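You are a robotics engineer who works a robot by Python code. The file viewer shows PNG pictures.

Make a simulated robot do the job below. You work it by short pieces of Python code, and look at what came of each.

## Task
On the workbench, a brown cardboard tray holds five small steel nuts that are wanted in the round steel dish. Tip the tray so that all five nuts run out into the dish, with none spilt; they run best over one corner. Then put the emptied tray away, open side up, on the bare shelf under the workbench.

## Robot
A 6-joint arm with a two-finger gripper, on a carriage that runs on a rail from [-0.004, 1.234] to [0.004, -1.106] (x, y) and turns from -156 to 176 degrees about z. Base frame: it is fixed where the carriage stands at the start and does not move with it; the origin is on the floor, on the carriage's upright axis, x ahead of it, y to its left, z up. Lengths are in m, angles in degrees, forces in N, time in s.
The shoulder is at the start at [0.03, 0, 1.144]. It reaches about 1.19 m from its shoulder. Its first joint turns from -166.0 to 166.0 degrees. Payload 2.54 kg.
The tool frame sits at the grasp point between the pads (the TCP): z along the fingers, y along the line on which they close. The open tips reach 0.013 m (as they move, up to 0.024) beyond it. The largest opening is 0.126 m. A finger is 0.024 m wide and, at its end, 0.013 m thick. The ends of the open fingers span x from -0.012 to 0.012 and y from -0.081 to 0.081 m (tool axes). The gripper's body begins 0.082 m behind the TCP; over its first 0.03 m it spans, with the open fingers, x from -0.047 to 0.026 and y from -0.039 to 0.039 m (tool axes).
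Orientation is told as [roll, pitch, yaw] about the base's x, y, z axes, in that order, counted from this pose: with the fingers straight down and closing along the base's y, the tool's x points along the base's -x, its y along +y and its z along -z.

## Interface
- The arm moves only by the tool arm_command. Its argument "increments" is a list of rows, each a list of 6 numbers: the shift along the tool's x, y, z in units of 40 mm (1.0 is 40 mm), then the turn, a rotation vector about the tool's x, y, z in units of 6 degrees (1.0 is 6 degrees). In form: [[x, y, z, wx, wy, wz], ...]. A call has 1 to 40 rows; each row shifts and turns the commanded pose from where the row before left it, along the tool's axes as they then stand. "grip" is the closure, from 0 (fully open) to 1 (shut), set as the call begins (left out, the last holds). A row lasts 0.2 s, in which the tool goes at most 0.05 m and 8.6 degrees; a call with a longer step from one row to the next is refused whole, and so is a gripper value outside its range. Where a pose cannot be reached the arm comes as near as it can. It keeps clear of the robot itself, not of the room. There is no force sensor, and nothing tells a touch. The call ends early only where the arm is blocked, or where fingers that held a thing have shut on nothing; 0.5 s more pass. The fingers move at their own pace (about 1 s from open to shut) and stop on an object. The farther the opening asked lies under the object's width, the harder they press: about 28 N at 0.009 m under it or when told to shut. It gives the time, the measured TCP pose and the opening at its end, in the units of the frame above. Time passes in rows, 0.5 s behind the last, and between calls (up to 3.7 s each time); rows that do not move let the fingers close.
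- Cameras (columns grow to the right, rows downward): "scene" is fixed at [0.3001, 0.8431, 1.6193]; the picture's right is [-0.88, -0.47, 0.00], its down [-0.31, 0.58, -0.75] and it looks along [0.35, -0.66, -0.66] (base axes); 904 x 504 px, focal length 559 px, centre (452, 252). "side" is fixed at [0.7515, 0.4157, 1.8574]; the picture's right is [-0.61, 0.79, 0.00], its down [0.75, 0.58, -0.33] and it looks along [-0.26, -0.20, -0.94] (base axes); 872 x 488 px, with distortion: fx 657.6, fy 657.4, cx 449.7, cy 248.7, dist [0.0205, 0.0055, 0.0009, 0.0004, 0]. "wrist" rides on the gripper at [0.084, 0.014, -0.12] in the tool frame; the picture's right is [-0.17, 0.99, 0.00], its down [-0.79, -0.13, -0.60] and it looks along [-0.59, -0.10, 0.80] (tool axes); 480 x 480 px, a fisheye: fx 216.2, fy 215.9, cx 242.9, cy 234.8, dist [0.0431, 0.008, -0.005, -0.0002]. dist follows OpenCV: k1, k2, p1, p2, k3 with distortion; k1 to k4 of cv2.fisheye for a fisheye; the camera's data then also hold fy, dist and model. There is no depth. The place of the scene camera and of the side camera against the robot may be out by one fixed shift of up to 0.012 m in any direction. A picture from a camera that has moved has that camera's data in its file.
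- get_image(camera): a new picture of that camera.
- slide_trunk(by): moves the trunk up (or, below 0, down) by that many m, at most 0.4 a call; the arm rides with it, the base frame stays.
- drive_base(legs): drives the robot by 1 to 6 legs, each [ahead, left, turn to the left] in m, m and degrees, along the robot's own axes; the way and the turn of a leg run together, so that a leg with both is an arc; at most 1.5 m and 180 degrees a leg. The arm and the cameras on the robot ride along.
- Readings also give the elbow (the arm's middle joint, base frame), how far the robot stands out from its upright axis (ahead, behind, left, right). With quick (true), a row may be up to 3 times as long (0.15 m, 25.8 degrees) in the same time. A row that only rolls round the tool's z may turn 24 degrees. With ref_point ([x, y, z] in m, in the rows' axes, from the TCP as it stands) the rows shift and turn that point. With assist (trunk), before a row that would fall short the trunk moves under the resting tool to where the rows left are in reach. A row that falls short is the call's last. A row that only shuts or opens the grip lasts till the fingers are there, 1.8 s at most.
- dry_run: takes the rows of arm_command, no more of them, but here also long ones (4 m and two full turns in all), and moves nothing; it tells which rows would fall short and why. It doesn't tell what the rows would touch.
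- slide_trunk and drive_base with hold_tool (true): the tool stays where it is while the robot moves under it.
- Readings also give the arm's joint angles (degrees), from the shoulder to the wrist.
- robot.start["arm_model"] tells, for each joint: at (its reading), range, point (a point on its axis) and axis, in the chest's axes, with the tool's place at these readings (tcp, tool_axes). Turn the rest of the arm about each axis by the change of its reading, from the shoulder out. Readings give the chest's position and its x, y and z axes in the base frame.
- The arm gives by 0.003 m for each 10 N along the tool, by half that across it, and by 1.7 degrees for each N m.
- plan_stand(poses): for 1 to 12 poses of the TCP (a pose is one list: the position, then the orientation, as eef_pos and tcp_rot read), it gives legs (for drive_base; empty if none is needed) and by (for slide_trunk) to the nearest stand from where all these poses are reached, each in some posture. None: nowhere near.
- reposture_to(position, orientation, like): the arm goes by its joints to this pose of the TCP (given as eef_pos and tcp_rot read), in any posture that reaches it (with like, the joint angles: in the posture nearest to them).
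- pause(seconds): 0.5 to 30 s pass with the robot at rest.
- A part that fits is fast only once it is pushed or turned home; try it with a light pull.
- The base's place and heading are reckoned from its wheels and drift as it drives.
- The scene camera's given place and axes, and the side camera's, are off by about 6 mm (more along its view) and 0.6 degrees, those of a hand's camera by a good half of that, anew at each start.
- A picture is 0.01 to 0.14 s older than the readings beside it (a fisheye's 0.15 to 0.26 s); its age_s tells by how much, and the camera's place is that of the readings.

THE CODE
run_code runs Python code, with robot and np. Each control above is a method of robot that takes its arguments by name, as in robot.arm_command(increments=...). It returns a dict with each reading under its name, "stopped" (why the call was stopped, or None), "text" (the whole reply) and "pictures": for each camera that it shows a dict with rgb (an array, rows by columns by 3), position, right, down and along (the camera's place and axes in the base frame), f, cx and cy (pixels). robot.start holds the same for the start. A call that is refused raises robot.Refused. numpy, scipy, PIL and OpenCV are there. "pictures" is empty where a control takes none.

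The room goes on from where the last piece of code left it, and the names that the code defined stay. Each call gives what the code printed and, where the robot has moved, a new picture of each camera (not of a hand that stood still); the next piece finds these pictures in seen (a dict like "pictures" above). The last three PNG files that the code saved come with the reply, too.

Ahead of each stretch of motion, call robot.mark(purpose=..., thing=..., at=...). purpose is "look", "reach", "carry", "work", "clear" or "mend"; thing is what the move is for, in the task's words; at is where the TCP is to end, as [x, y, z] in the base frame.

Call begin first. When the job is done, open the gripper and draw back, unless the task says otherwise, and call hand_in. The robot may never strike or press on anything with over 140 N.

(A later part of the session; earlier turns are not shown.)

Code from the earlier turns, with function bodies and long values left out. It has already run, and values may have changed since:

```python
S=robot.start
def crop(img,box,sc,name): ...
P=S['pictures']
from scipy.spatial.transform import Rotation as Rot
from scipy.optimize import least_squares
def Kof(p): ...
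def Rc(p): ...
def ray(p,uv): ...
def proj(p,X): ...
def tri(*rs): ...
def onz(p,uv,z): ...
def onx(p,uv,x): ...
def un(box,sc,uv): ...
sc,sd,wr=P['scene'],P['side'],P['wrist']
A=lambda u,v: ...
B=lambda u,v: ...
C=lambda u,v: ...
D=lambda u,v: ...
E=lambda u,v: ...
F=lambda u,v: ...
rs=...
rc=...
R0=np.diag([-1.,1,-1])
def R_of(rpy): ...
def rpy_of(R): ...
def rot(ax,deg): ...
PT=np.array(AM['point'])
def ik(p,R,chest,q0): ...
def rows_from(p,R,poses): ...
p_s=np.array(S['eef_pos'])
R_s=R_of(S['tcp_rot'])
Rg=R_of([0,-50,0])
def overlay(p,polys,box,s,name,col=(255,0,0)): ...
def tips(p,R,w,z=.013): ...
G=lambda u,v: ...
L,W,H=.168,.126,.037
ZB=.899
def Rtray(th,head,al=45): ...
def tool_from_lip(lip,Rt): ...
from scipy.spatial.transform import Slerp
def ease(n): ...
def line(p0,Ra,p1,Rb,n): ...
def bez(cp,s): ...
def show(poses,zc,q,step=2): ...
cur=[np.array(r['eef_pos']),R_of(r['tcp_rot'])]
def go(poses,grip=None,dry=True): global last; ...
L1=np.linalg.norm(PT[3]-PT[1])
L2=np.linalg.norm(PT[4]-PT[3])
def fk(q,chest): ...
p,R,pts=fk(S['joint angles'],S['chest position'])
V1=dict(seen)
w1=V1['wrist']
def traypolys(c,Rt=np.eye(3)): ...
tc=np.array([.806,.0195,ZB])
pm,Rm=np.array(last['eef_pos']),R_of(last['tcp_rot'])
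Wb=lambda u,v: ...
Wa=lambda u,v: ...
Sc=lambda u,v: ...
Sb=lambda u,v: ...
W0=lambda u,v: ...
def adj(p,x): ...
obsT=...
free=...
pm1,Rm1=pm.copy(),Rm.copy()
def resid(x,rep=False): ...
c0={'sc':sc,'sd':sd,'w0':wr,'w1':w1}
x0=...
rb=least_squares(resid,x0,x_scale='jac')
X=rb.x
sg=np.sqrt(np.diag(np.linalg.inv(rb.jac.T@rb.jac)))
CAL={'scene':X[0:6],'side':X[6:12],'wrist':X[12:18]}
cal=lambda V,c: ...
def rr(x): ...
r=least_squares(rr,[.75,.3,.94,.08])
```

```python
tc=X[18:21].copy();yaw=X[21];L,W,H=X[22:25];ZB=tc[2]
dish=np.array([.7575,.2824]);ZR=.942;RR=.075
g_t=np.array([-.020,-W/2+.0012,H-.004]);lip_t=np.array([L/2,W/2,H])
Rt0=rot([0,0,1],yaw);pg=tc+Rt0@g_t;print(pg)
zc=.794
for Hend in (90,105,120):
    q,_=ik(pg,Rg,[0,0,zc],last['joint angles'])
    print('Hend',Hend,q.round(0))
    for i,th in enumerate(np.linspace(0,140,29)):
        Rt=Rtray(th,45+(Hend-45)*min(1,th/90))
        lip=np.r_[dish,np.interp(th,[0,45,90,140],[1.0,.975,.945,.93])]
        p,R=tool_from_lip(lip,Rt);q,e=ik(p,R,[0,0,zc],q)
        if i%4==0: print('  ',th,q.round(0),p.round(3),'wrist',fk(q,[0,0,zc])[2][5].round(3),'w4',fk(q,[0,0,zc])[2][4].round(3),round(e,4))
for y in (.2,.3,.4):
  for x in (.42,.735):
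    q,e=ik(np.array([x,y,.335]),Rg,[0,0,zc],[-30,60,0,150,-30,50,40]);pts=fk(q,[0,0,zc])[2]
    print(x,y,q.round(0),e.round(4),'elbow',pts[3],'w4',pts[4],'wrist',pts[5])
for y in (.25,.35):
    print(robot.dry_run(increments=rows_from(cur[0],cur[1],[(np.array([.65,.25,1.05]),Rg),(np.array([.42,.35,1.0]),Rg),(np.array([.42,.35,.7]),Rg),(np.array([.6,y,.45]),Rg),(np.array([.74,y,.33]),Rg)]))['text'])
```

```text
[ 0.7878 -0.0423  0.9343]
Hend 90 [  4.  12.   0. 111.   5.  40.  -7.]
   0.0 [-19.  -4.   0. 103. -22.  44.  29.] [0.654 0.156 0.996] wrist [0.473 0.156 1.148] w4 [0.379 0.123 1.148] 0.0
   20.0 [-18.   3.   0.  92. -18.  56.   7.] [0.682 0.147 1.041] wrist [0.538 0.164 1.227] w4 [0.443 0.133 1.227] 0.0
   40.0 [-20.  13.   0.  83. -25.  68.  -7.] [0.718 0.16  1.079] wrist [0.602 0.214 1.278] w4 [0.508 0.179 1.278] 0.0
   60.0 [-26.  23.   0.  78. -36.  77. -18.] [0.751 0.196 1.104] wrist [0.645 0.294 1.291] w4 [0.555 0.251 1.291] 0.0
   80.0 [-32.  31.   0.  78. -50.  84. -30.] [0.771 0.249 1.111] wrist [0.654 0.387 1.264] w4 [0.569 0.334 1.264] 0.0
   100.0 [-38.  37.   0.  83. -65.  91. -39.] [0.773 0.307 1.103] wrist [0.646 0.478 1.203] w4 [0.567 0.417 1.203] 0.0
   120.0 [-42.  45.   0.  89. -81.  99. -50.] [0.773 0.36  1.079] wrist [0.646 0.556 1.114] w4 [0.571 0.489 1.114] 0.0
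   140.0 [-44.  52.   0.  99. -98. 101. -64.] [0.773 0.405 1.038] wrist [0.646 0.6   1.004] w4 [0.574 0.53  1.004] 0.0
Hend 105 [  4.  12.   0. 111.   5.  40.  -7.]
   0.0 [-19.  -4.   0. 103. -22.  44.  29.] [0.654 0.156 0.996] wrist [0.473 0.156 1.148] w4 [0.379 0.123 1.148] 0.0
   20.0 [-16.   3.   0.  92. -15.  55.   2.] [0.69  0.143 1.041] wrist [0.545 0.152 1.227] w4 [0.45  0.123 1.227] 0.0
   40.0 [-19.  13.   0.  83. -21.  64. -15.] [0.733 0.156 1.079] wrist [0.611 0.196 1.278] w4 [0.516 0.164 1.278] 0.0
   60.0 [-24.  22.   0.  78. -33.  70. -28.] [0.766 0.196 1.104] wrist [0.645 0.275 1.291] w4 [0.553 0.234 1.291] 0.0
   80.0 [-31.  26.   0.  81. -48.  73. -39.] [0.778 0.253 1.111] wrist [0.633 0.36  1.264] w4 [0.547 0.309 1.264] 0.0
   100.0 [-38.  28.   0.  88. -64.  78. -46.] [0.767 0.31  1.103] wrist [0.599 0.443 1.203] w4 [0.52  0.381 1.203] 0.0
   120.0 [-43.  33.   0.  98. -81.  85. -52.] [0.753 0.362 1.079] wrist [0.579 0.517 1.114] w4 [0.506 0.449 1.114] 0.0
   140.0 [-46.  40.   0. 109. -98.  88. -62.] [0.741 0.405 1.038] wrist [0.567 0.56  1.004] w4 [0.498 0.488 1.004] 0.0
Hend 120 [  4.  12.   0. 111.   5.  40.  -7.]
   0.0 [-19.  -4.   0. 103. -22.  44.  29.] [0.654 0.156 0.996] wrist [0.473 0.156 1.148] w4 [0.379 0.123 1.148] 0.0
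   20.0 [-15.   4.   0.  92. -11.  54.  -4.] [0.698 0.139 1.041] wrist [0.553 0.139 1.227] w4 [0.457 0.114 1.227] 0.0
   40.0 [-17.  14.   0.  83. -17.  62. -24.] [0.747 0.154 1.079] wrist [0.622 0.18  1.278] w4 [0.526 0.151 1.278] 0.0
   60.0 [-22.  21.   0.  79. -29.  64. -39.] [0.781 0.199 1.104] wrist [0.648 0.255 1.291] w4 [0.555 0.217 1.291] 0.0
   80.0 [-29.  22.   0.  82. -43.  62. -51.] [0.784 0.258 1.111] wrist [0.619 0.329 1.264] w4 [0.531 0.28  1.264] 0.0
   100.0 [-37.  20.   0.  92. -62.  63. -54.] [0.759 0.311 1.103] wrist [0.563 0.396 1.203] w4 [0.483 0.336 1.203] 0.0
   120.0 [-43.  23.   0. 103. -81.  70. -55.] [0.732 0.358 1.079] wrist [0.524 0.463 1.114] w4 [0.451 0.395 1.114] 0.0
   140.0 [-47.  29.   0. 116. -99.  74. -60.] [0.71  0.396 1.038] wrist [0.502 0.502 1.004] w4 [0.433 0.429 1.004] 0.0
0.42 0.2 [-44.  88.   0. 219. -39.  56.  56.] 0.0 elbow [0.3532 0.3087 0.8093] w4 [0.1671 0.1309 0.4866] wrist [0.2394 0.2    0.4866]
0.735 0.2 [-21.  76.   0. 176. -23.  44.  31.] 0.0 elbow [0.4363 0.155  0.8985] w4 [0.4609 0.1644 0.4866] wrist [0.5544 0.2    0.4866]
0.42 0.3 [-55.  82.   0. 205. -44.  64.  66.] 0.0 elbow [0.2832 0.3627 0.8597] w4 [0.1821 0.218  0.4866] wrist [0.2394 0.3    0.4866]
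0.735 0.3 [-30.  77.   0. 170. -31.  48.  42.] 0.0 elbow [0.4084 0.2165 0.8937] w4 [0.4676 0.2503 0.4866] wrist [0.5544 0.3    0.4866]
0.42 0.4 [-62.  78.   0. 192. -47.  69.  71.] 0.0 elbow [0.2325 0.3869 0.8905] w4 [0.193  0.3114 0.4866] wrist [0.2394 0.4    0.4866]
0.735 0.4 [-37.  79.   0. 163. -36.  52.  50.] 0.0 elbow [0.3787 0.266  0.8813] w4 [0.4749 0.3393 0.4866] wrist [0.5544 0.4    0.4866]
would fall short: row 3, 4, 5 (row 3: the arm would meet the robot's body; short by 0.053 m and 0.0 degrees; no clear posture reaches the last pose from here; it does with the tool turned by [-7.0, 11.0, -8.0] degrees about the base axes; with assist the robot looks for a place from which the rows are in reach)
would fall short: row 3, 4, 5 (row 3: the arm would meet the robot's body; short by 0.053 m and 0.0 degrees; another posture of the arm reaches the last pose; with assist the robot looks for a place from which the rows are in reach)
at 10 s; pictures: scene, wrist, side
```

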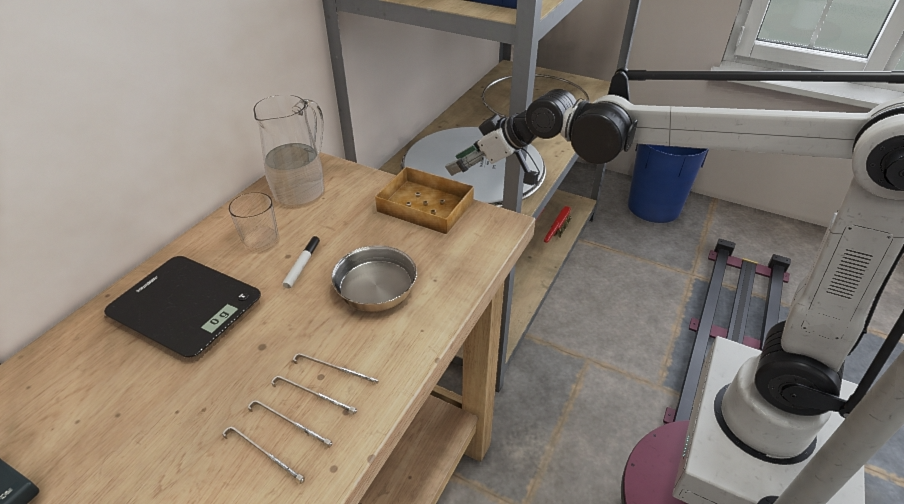

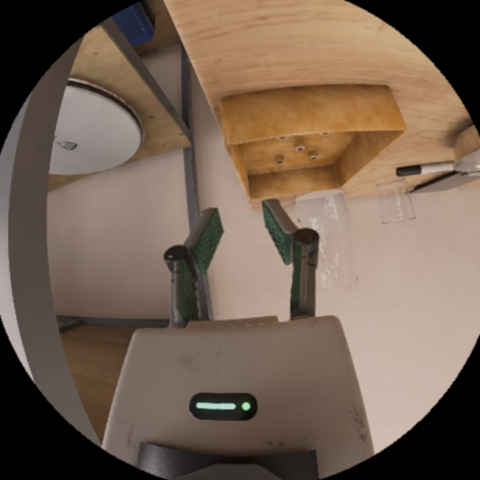

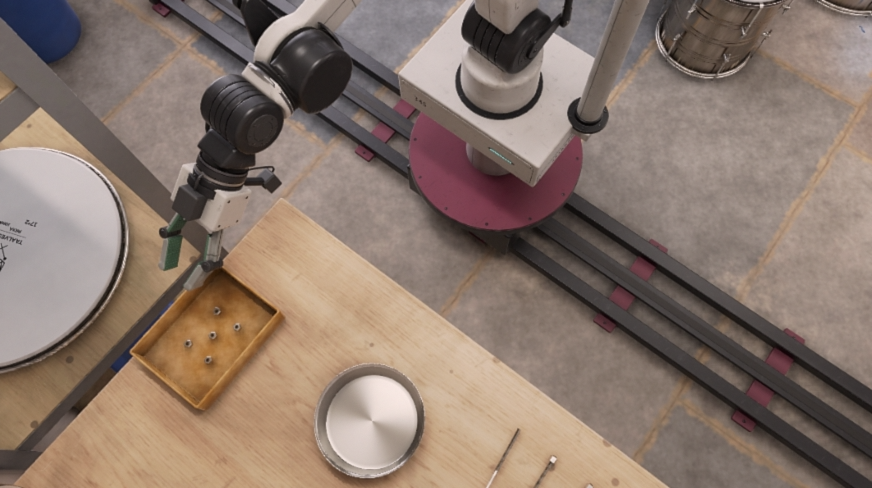

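```python
Rz=lambda a:rot([0,0,1],a)
print(robot.dry_run(increments=rows_from(cur[0],cur[1],[(np.array([.65,.3,1.05]),Rg),(np.array([.42,.62,1.0]),Rz(35)@Rg),(np.array([.42,.68,.6]),Rz(35)@Rg),(np.array([.6,.55,.42]),Rz(15)@Rg),(np.array([.74,.43,.37]),Rg),(np.array([.74,.43,.305]),Rg)]))['text'])
cur[0]=np.array([.7499,-.0440,.9946]);cur[1]=R_of([.15,-49.95,0])
robot.mark(purpose='reach',thing='brown cardboard tray',at=[float(v) for v in pg])
r=go(line(cur[0],cur[1],pg,Rt0@Rg,7))
V2={c:robot.get_image(camera=c)['pictures'][c] for c in ('wrist','scene','side')}
overlay(cal(V2,'wrist'),traypolys(tc,Rt0),(140,100,480,340),3.5,'a.png')
crop(V2['scene']['rgb'],(360,130,540,250),6,'b.png')
```

```text
would fall short: row 2, 3, 4, 5, 6 (row 2: the arm would meet the robot's body; short by 0.092 m and 8.0 degrees; another posture of the arm reaches the last pose; with assist the robot looks for a place from which the rows are in reach)
None t: 11.4
eef_pos: [0.7869, -0.041, 0.9353]
tcp_rot: [0.1, -50.0, 0.5]
width: 0.0339
joint angles: [4.5, 11.9, 0.0, 110.6, 6.4, 40.3, -8.2]
elbow: [0.1234, -0.0066, 1.2274]
joints allow a turn about the tool's z of: [180.0, -160.0]
trunk travel left (down, up): [-0.014, 0.476]
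robot x, y, heading: [0.0019, -0.0007, 0.1]
stands out: [0.815, 0.237, 1.464, 1.337]
chest position: [0.0001, -0.0003, 0.7942]
chest axes: [[1.0, 0.0, -0.0001], [0.0, 1.0, 0.0], [0.0001, 0.0, 1.0]]
aim [ 0.7878 -0.0423  0.9343] [ -0.     -50.       1.0327]
at 11 s; pictures: scene, wrist, side, a.png, b.png
```

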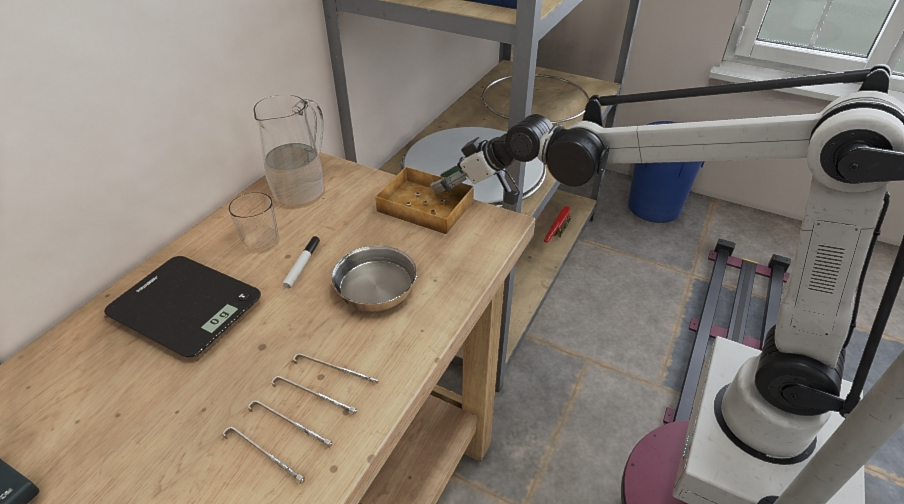

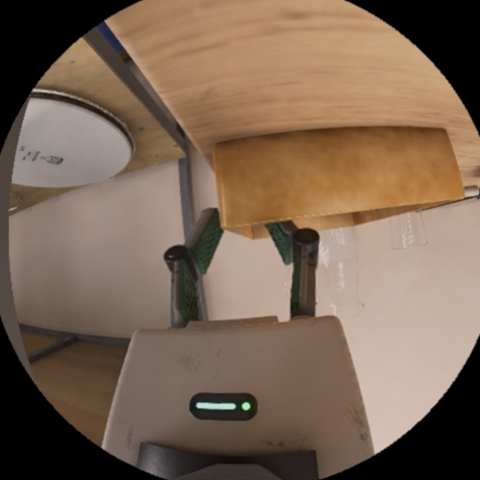

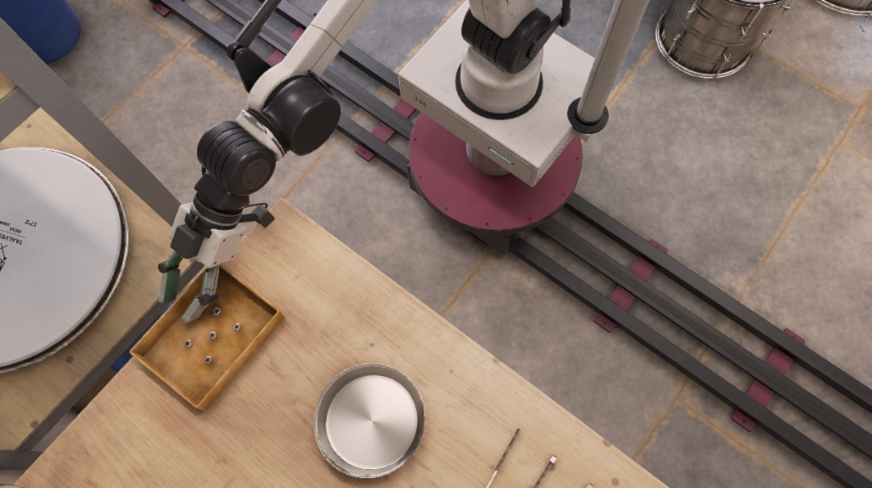

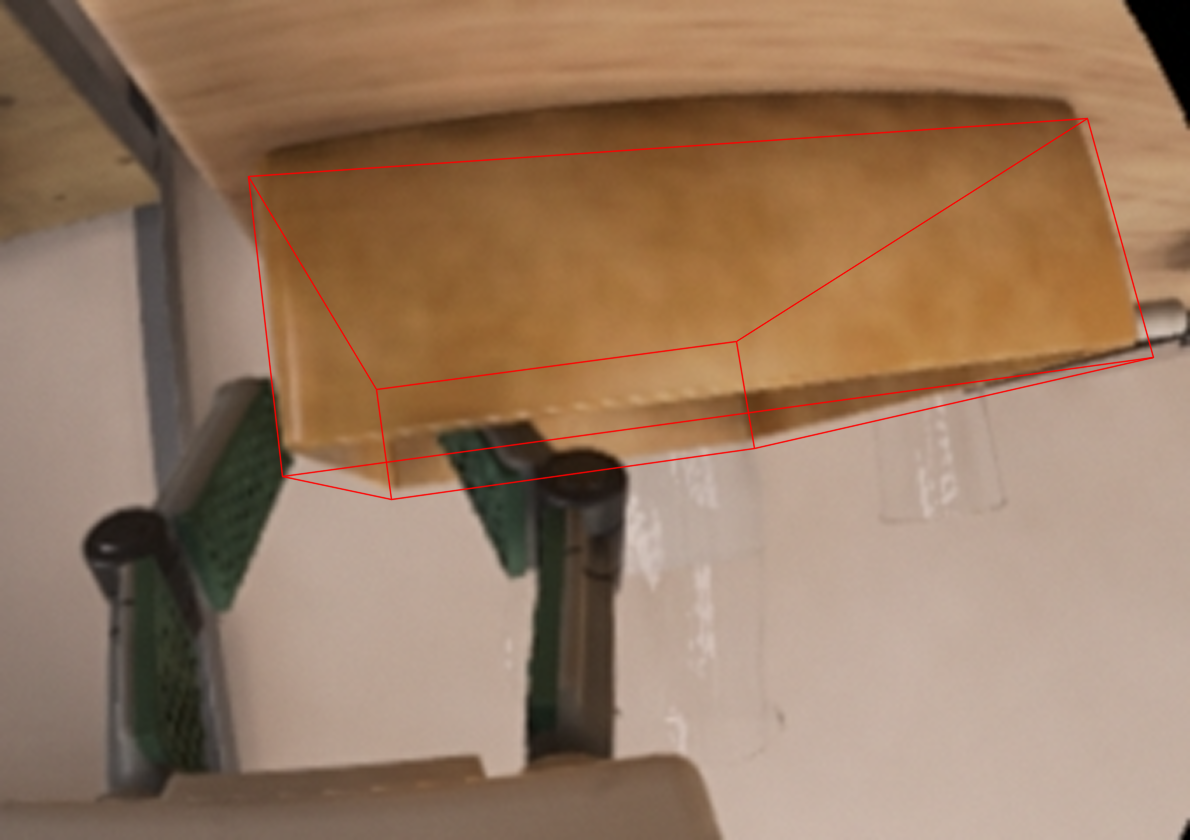

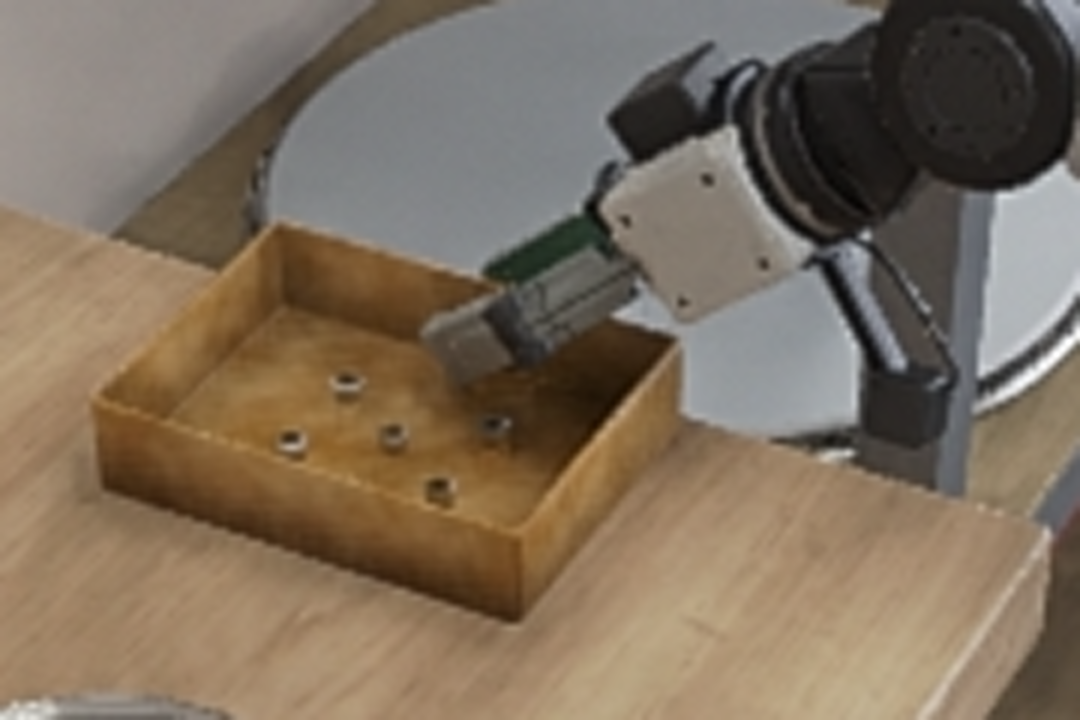

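```python
cur[0]=np.array([.7872,-.0415,.935])
r=go([(cur[0]+[0,0,-.002],cur[1])]*4,grip=1.0,dry=False)
V3={c:robot.get_image(camera=c)['pictures'][c] for c in ('wrist','scene','side')}
crop(V3['wrist']['rgb'],(180,100,480,280),4.5,'a.png')
crop(V3['scene']['rgb'],(360,130,540,250),6,'b.png')
crop(V3['side']['rgb'],(120,250,300,420),6,'c.png')
```

```text
None t: 12.2
eef_pos: [0.787, -0.0423, 0.9324]
tcp_rot: [0.1, -50.0, 0.6]
width: 0.002
joint angles: [4.5, 12.1, 0.0, 110.9, 6.4, 40.3, -8.3]
elbow: [0.1243, -0.0062, 1.2334]
joints allow a turn about the tool's z of: [180.0, -160.0]
trunk travel left (down, up): [-0.014, 0.476]
robot x, y, heading: [0.0019, -0.0007, 0.1]
stands out: [0.814, 0.237, 1.464, 1.337]
chest position: [0.0001, -0.0003, 0.7942]
chest axes: [[1.0, 0.0, 0.0], [0.0, 1.0, 0.0], [0.0, 0.0, 1.0]]
aim [ 0.7872 -0.0415  0.933 ] [ -0.     -50.       1.0327]
at 12 s; pictures: scene, wrist, side, a.png, b.png, c.png
```

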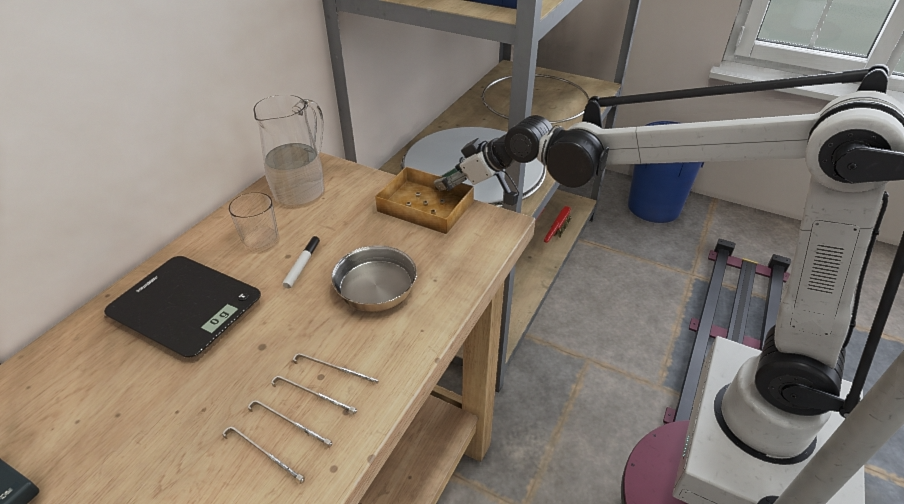

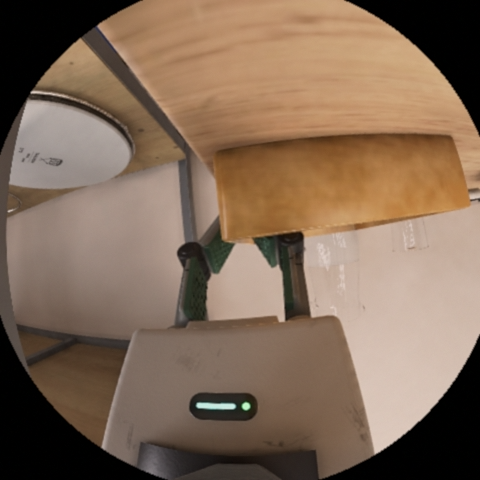

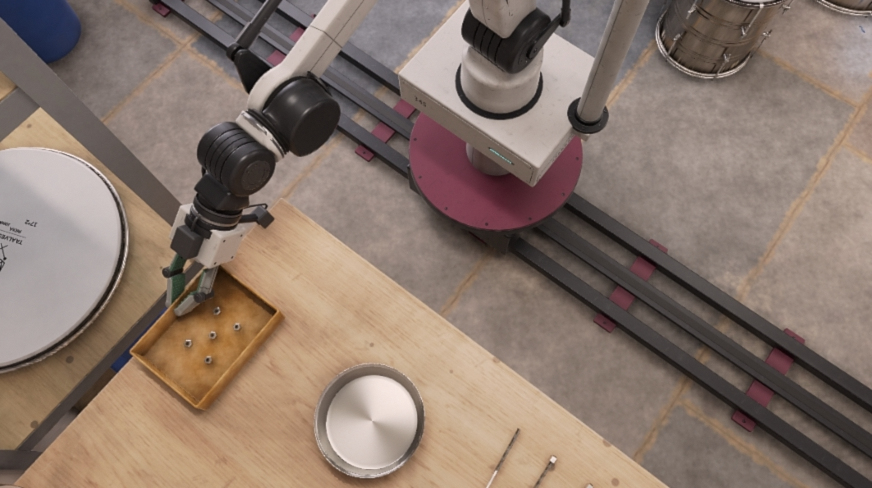

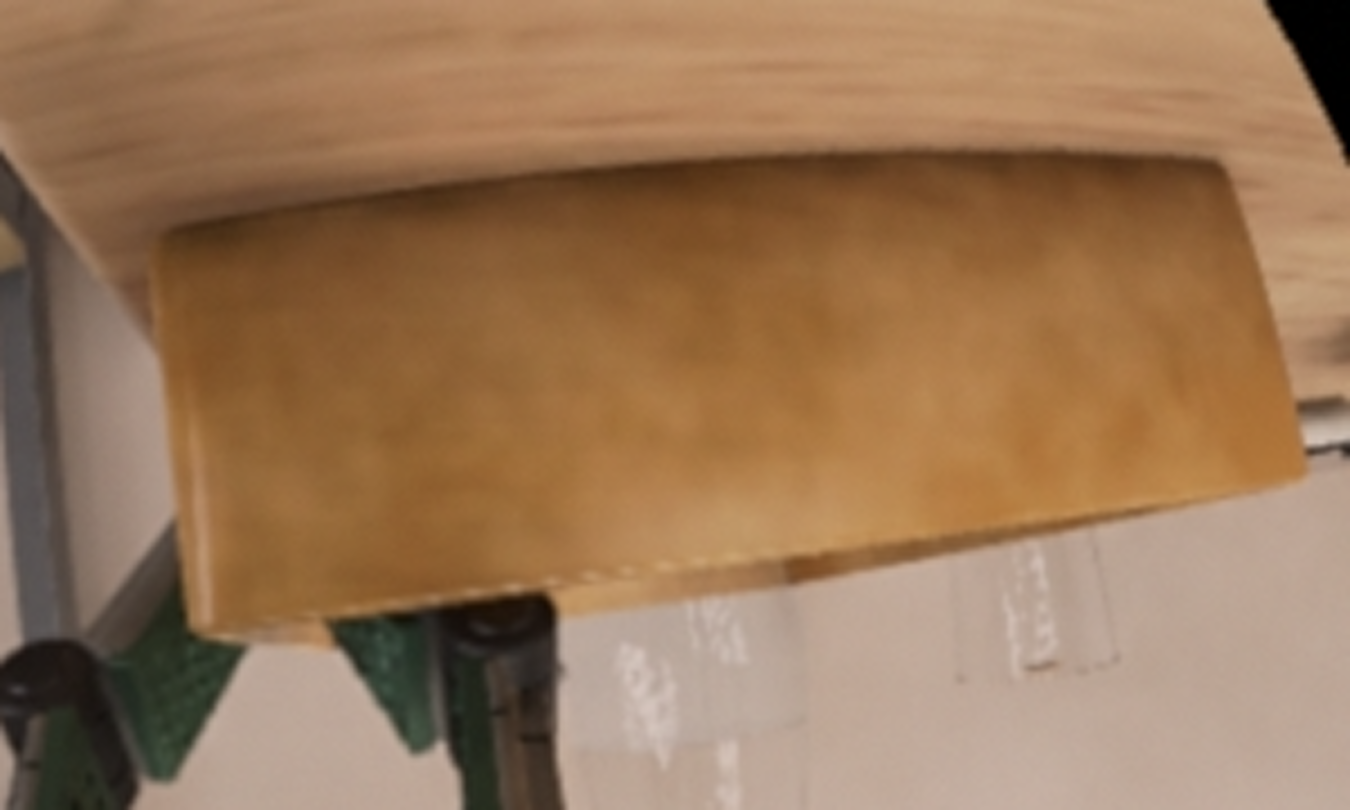

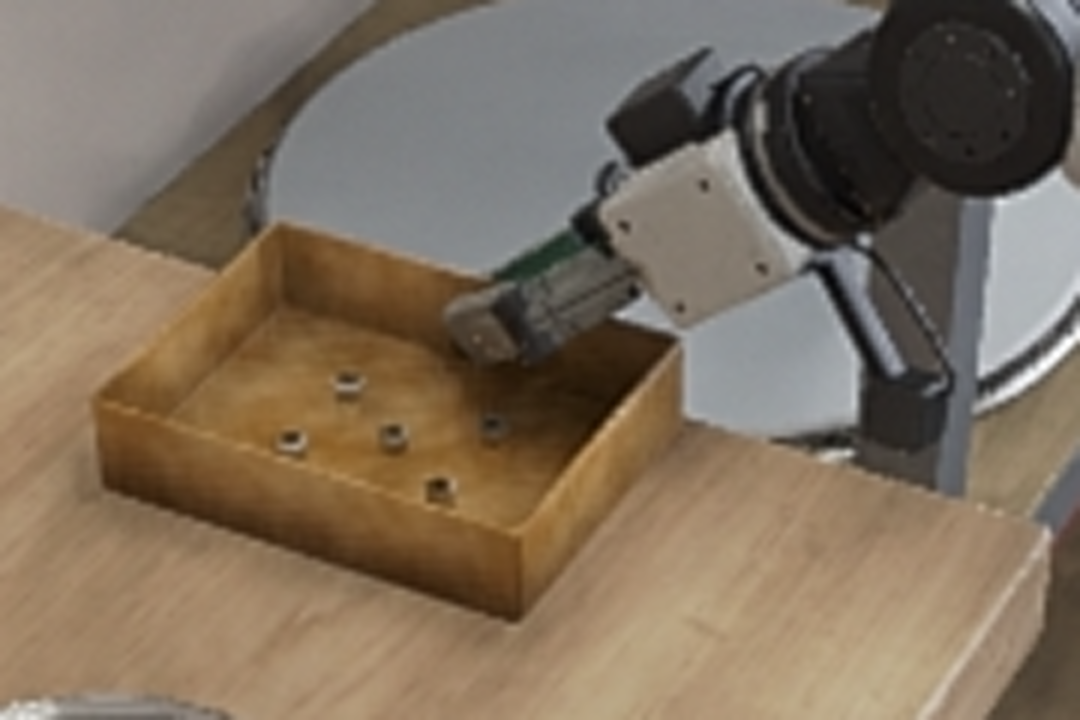

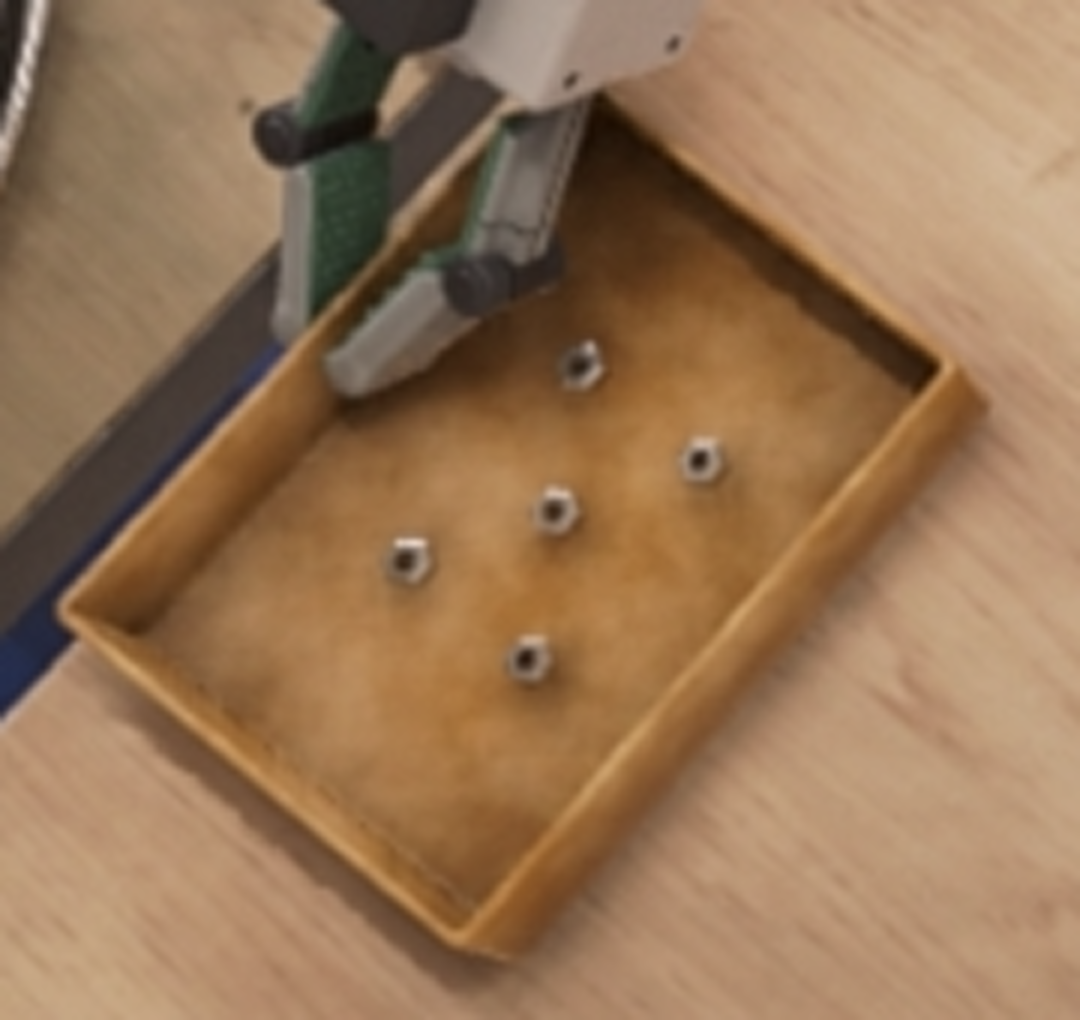

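```python
pG,RG=cur[0].copy(),cur[1].copy()
g_t=np.array([-.0205,-W/2+.0012,.0335])
# tray surface points
gs=lambda a,b,n:np.linspace(a,b,n)
TP=np.array([[x,y,0] for x in gs(-L/2,L/2,57) for y in gs(-W/2,W/2,43)]+[[x,s*W/2,z] for x in gs(-L/2,L/2,57) for s in(1,-1) for z in gs(0,H,13)]+[[s*L/2,y,z] for y in gs(-W/2,W/2,43) for s in(1,-1) for z in gs(0,H,13)])
def segd(r,z,a,b):
    a=np.array(a);b=np.array(b);q=np.c_[r,z]-a;t=np.clip(q@(b-a)/((b-a)@(b-a)),0,1);return np.linalg.norm(q-t[:,None]*(b-a),axis=1)
Rrel=Rg.copy()
def traypts(p,R):
    Rt=R@Rrel.T;return (TP-g_t)@Rt.T+p
def clear(p,R):
    Q=traypts(p,R);r=np.linalg.norm(Q[:,:2]-dish,axis=1)
    return min(segd(r,Q[:,2],(.063,.905),(.074,ZR)).min(),Q[:,2].min()-.907)
for th in (0,15,30,45,60,75,90,100,110,120,130,140,150):
    row=[]
    for off in (-.02,-.01,0,.01):
        Rt=Rtray(th,115);dv=np.array([np.cos(np.radians(115)),np.sin(np.radians(115))])
        z=1.02
        while clear(*tool_from_lip(np.r_[dish+off*dv,z-.001],Rt))>.011: z-=.001
        row.append(round(z,3))
    print(th,row)
```

```text
0 [0.992, 0.992, 0.992, 0.992]
15 [0.981, 0.979, 0.978, 0.977]
30 [0.971, 0.968, 0.964, 0.962]
45 [0.962, 0.956, 0.95, 0.946]
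60 [0.952, 0.942, 0.938, 0.938]
75 [0.94, 0.928, 0.928, 0.928]
90 [0.927, 0.918, 0.918, 0.918]
100 [0.919, 0.918, 0.918, 0.918]
110 [0.918, 0.918, 0.918, 0.918]
120 [0.918, 0.918, 0.918, 0.918]
130 [0.918, 0.918, 0.918, 0.918]
140 [0.918, 0.918, 0.918, 0.92]
150 [0.922, 0.924, 0.926, 0.929]
at 12 s; pictures: none, as the robot has not moved
```

```python
from scipy.interpolate import PchipInterpolator as PI
zf=PI([10,30,45,60,75,90,110,160],[1.0,.978,.963,.95,.94,.932,.928,.930])
hf=PI([10,45,90,120,160],[62,90,112,116,116])
of=PI([10,60,100,160],[.008,.002,-.008,-.008])
def pour(th):
    h=float(hf(th));dv=np.array([np.cos(np.radians(h)),np.sin(np.radians(h))])
    return tool_from_lip(np.r_[dish+float(of(th))*dv,float(zf(th))],Rtray(th,h))
pE,RE=pour(10)
sl=Slerp([0,1],Rot.from_matrix([cur[1],RE]))
poses=[(bez([cur[0],cur[0]+[0,0,.075],cur[0]+[-.02,.04,.09],pE],s),sl(np.clip((s-.2)/.8,0,1)**1.3).as_matrix()) for s in ease(15)]
print([round(clear(*x),3) for x in poses[3:]])
full=poses+[pour(t) for t in np.linspace(16,145,25)]
print([round(clear(*x),3) for x in full[15:]])
dr=robot.dry_run(increments=rows_from(cur[0],cur[1],full))['text'];print(dr)
q=show(full,zc,np.array(last['joint angles']),3)
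if 'every row' in dr:
    robot.mark(purpose='carry',thing='brown cardboard tray',at=[float(v) for v in pE])
    go(poses)
    V4={c:robot.get_image(camera=c)['pictures'][c] for c in ('wrist','scene','side')}
    def heldpolys():
        p,R=np.array(last['eef_pos']),R_of(last['tcp_rot']);Rt=R@Rrel.T;return traypolys(p-Rt@g_t,Rt)
    crop(V4['wrist']['rgb'],(180,100,480,280),4.5,'a.png')
    overlay(cal(V4,'scene'),heldpolys(),(300,130,540,330),4.5,'b.png')
    overlay(cal(V4,'side'),heldpolys(),(220,270,460,488),4.5,'c.png')
```

```text
[np.float64(0.027), np.float64(0.039), np.float64(0.048), np.float64(0.055), np.float64(0.06), np.float64(0.062), np.float64(0.042), np.float64(0.027), np.float64(0.027), np.float64(0.028), np.float64(0.029), np.float64(0.03)]
[np.float64(0.028), np.float64(0.027), np.float64(0.026), np.float64(0.026), np.float64(0.025), np.float64(0.024), np.float64(0.024), np.float64(0.024), np.float64(0.024), np.float64(0.023), np.float64(0.023), np.float64(0.023), np.float64(0.023), np.float64(0.024), np.float64(0.025), np.float64(0.023), np.float64(0.022), np.float64(0.021), np.float64(0.021), np.float64(0.021), np.float64(0.021), np.float64(0.021), np.float64(0.021), np.float64(0.021), np.float64(0.02)]
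every row is in reach
0 [ 0.787 -0.041  0.936] [  4.  12.   0. 110.   6.  40.  -8.] dq 0.4 wrist [ 0.607 -0.045  1.087] 0.0
3 [ 0.785 -0.037  0.967] [  4.  10.   0. 106.   6.  40.  -8.] dq 1.7 wrist [ 0.605 -0.041  1.119] 0.0
6 [ 0.772 -0.012  1.002] [  2.   8.   0. 101.   6.  42. -10.] dq 1.6 wrist [ 0.596 -0.021  1.158] 0.0
9 [0.743 0.049 1.02 ] [ -3.   5.   0.  98.   3.  44. -11.] dq 2.2 wrist [0.574 0.03  1.183] 0.0
12 [0.709 0.12  1.024] [-10.   2.   0.  97.  -1.  46.  -8.] dq 2.2 wrist [0.547 0.093 1.194] 0.0
15 [0.714 0.137 1.034] [-12.   4.   0.  93.  -2.  50. -15.] dq 8.3 wrist [0.565 0.111 1.215] 0.0
18 [0.752 0.147 1.059] [-13.  12.   0.  87.  -7.  57. -31.] dq 4.2 wrist [0.622 0.14  1.255] 0.0
21 [0.777 0.175 1.079] [-18.  18.   0.  82. -17.  61. -39.] dq 4.0 wrist [0.648 0.198 1.275] 0.0
24 [0.788 0.213 1.092] [-23.  21.   0.  81. -30.  63. -45.] dq 4.4 wrist [0.646 0.267 1.273] 0.0
27 [0.784 0.254 1.097] [-29.  22.   0.  85. -45.  64. -49.] dq 4.9 wrist [0.621 0.333 1.248] 0.0
30 [0.769 0.295 1.093] [-35.  22.   0.  91. -60.  68. -50.] dq 5.1 wrist [0.587 0.396 1.202] 0.0
33 [0.749 0.335 1.08 ] [-41.  24.   0.  99. -75.  72. -53.] dq 4.9 wrist [0.552 0.45  1.14 ] 0.0
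36 [0.732 0.371 1.058] [-45.  28.   0. 108. -89.  76. -57.] dq 4.7 wrist [0.53  0.493 1.062] 0.0
39 [0.718 0.4   1.026] [ -47.   33.    0.  118. -103.   77.  -63.] dq 4.6 wrist [0.519 0.516 0.975] 0.0
None t: 15.6
eef_pos: [0.7017, 0.1365, 1.0242]
tcp_rot: [-9.7, -42.5, 24.1]
width: 0.002
joint angles: [-12.1, 1.6, 0.0, 96.4, -2.0, 46.6, -7.5]
elbow: [0.0419, 0.0039, 1.243]
joints allow a turn about the tool's z of: [180.0, -160.0]
trunk travel left (down, up): [-0.014, 0.476]
robot x, y, heading: [0.0019, -0.0007, 0.1]
stands out: [0.728, 0.238, 1.464, 1.337]
chest position: [0.0001, -0.0003, 0.7942]
chest axes: [[1.0, 0.0, 0.0], [0.0, 1.0, 0.0], [0.0, 0.0, 1.0]]
aim [0.6991 0.1394 1.0239] [ -9.5855 -42.4914  23.9463]
at 16 s; pictures: scene, wrist, side, a.png, b.png, c.png
```

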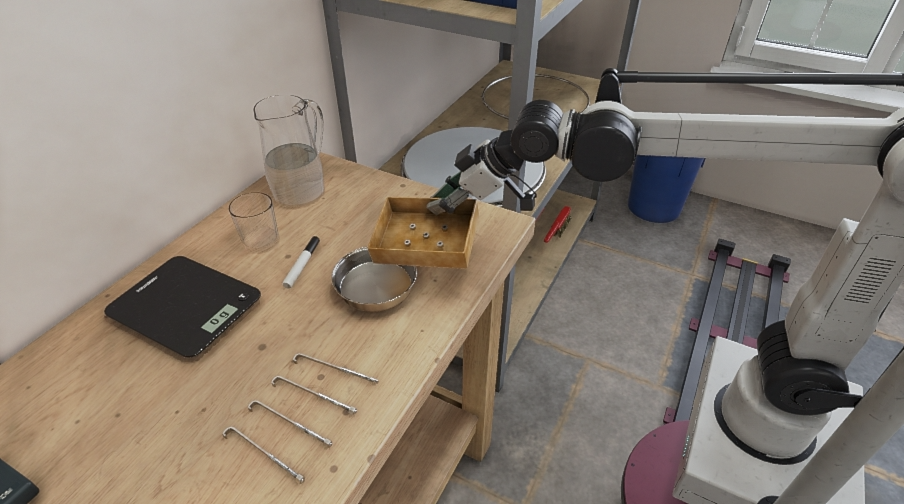

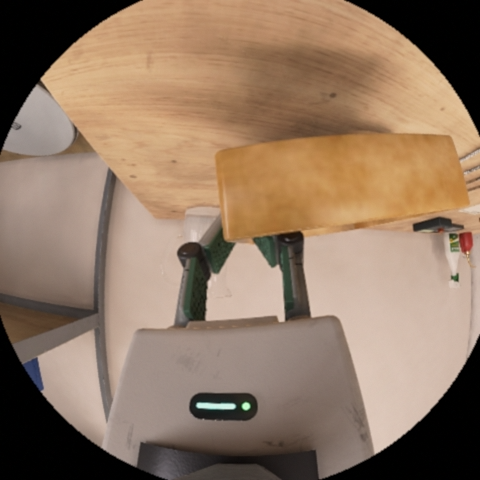

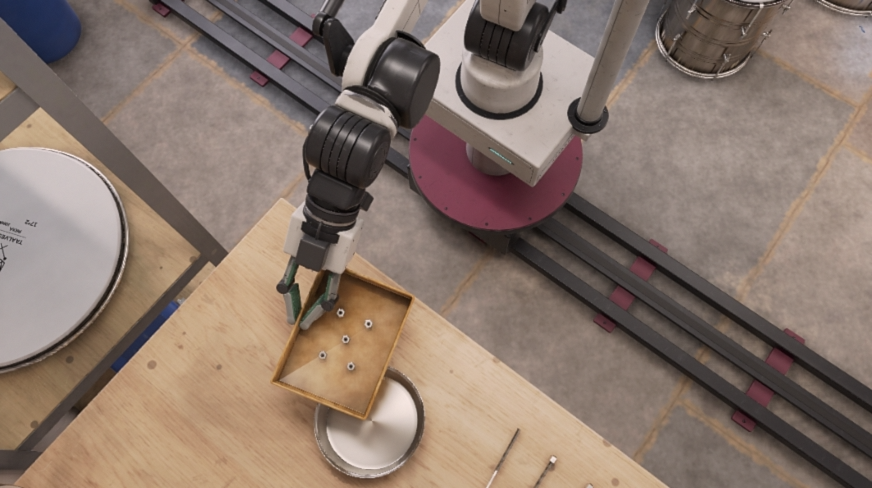

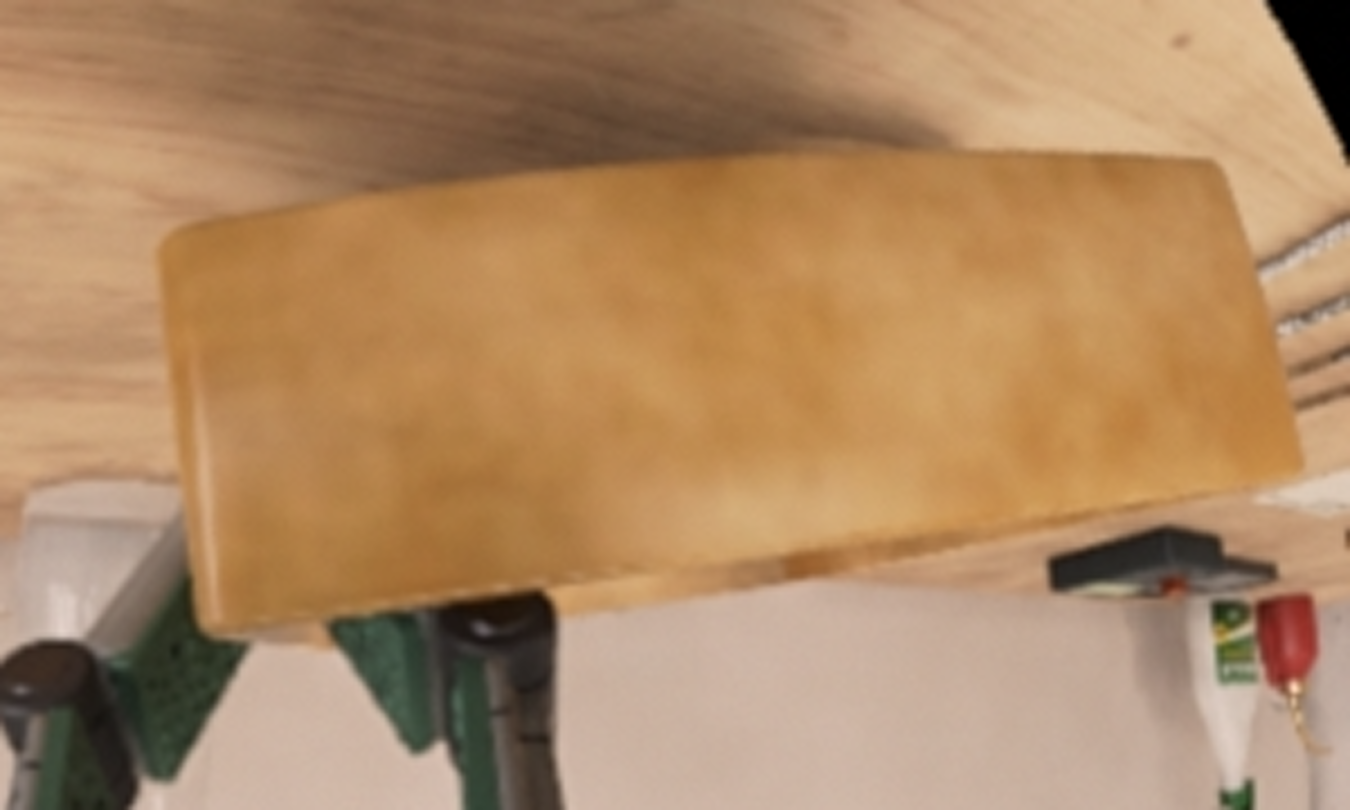

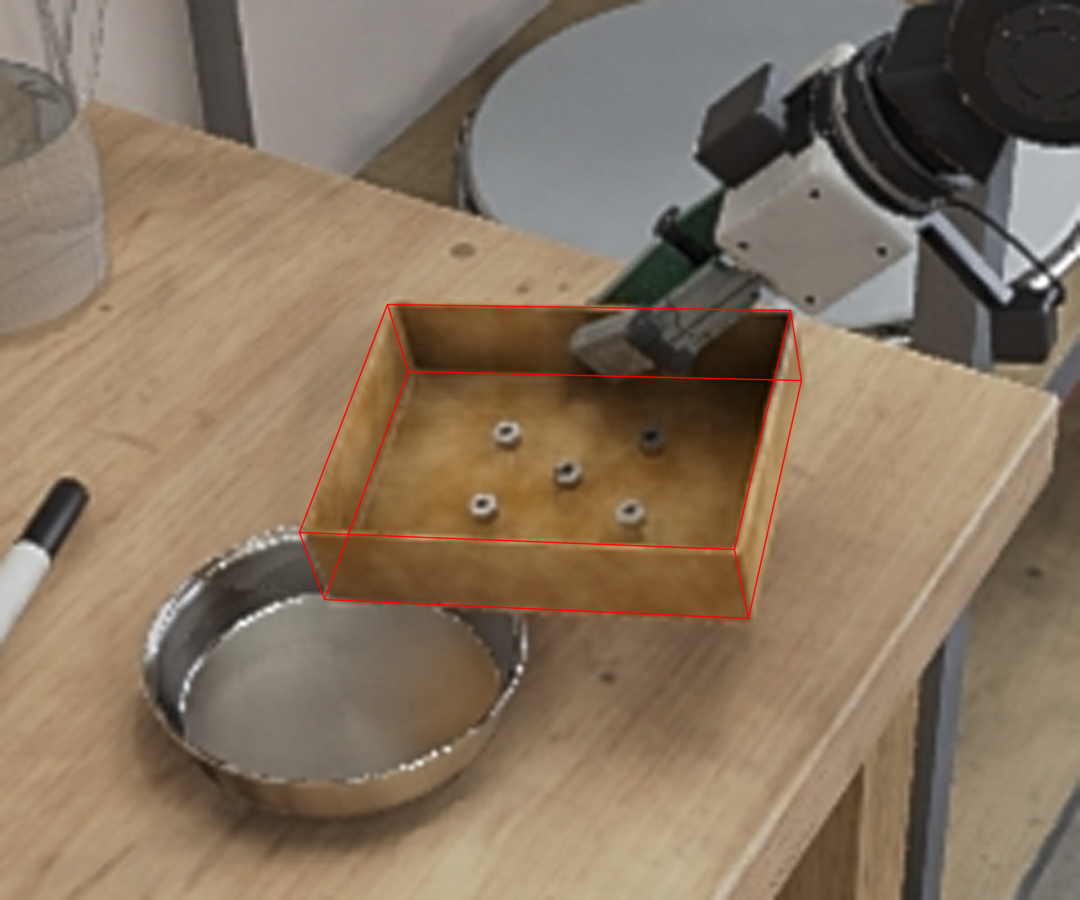

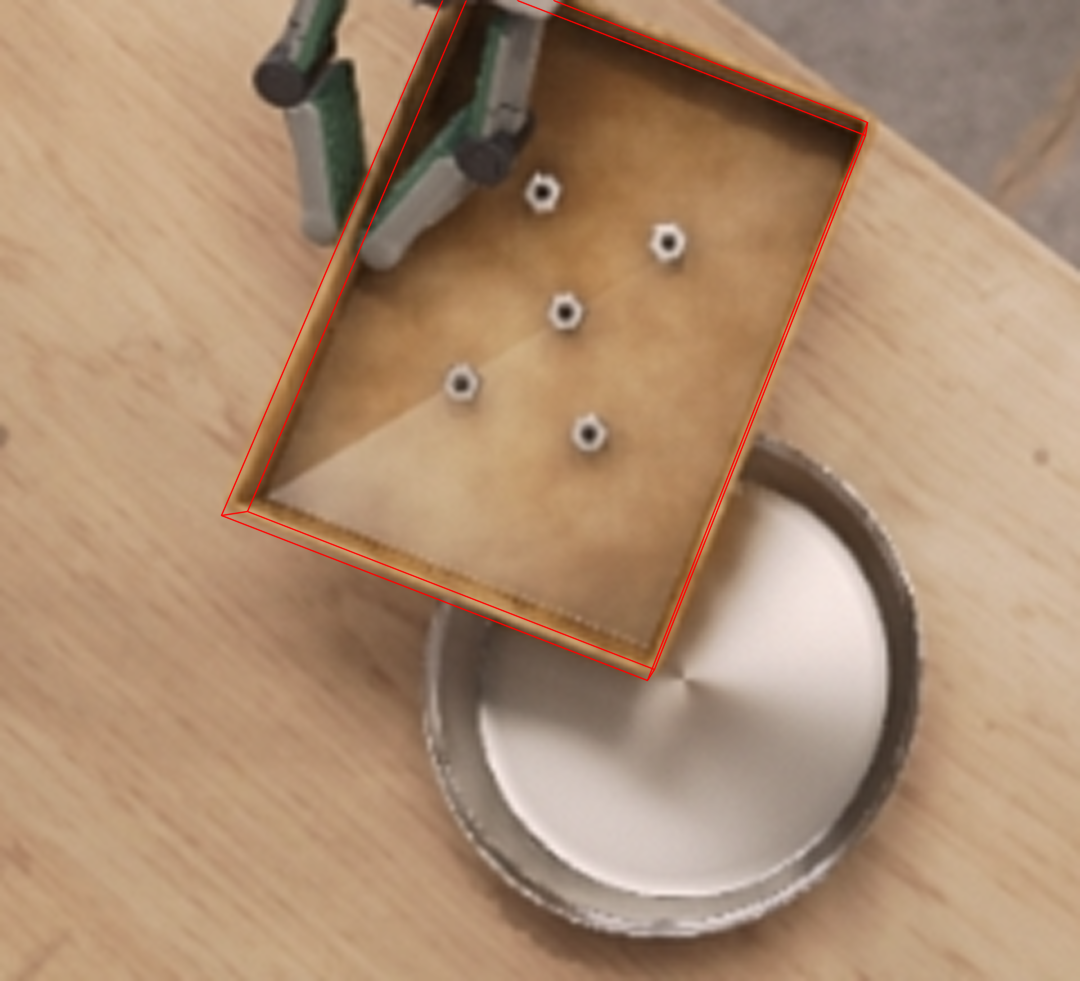

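```python
def trap(n,k=3):
    v=np.minimum(1,np.minimum(np.arange(1,n+1),np.arange(n,0,-1))/k);return np.cumsum(v)/v.sum()
def look():
    return {c:robot.get_image(camera=c)['pictures'][c] for c in ('wrist','scene','side')}
poses=[pour(10+62*s) for s in trap(21)]
robot.mark(purpose='work',thing='tip the tray so the nuts run into the dish',at=[float(v) for v in poses[-1][0]])
go(poses)
V5=look()
overlay(cal(V5,'scene'),heldpolys(),(280,130,520,330),4.5,'b.png')
overlay(cal(V5,'side'),heldpolys(),(220,270,460,488),4.5,'c.png')
```

```text
None t: 20.2
eef_pos: [0.7874, 0.2321, 1.0947]
tcp_rot: [-43.4, 11.2, 78.0]
width: 0.002
joint angles: [-26.2, 22.0, 0.0, 82.3, -36.8, 63.1, -47.2]
elbow: [0.1807, 0.0739, 1.2094]
joints allow a turn about the tool's z of: [220.0, -120.0]
trunk travel left (down, up): [-0.014, 0.476]
robot x, y, heading: [0.0019, -0.0007, 0.1]
stands out: [0.814, 0.238, 1.464, 1.337]
chest position: [0.0001, -0.0003, 0.7942]
chest axes: [[1.0, 0.0, 0.0], [0.0, 1.0, 0.0], [0.0, 0.0, 1.0]]
aim [0.7875 0.2328 1.0957] [-43.2937  11.277   77.9854]
at 20 s; pictures: scene, wrist, side, b.png, c.png
```

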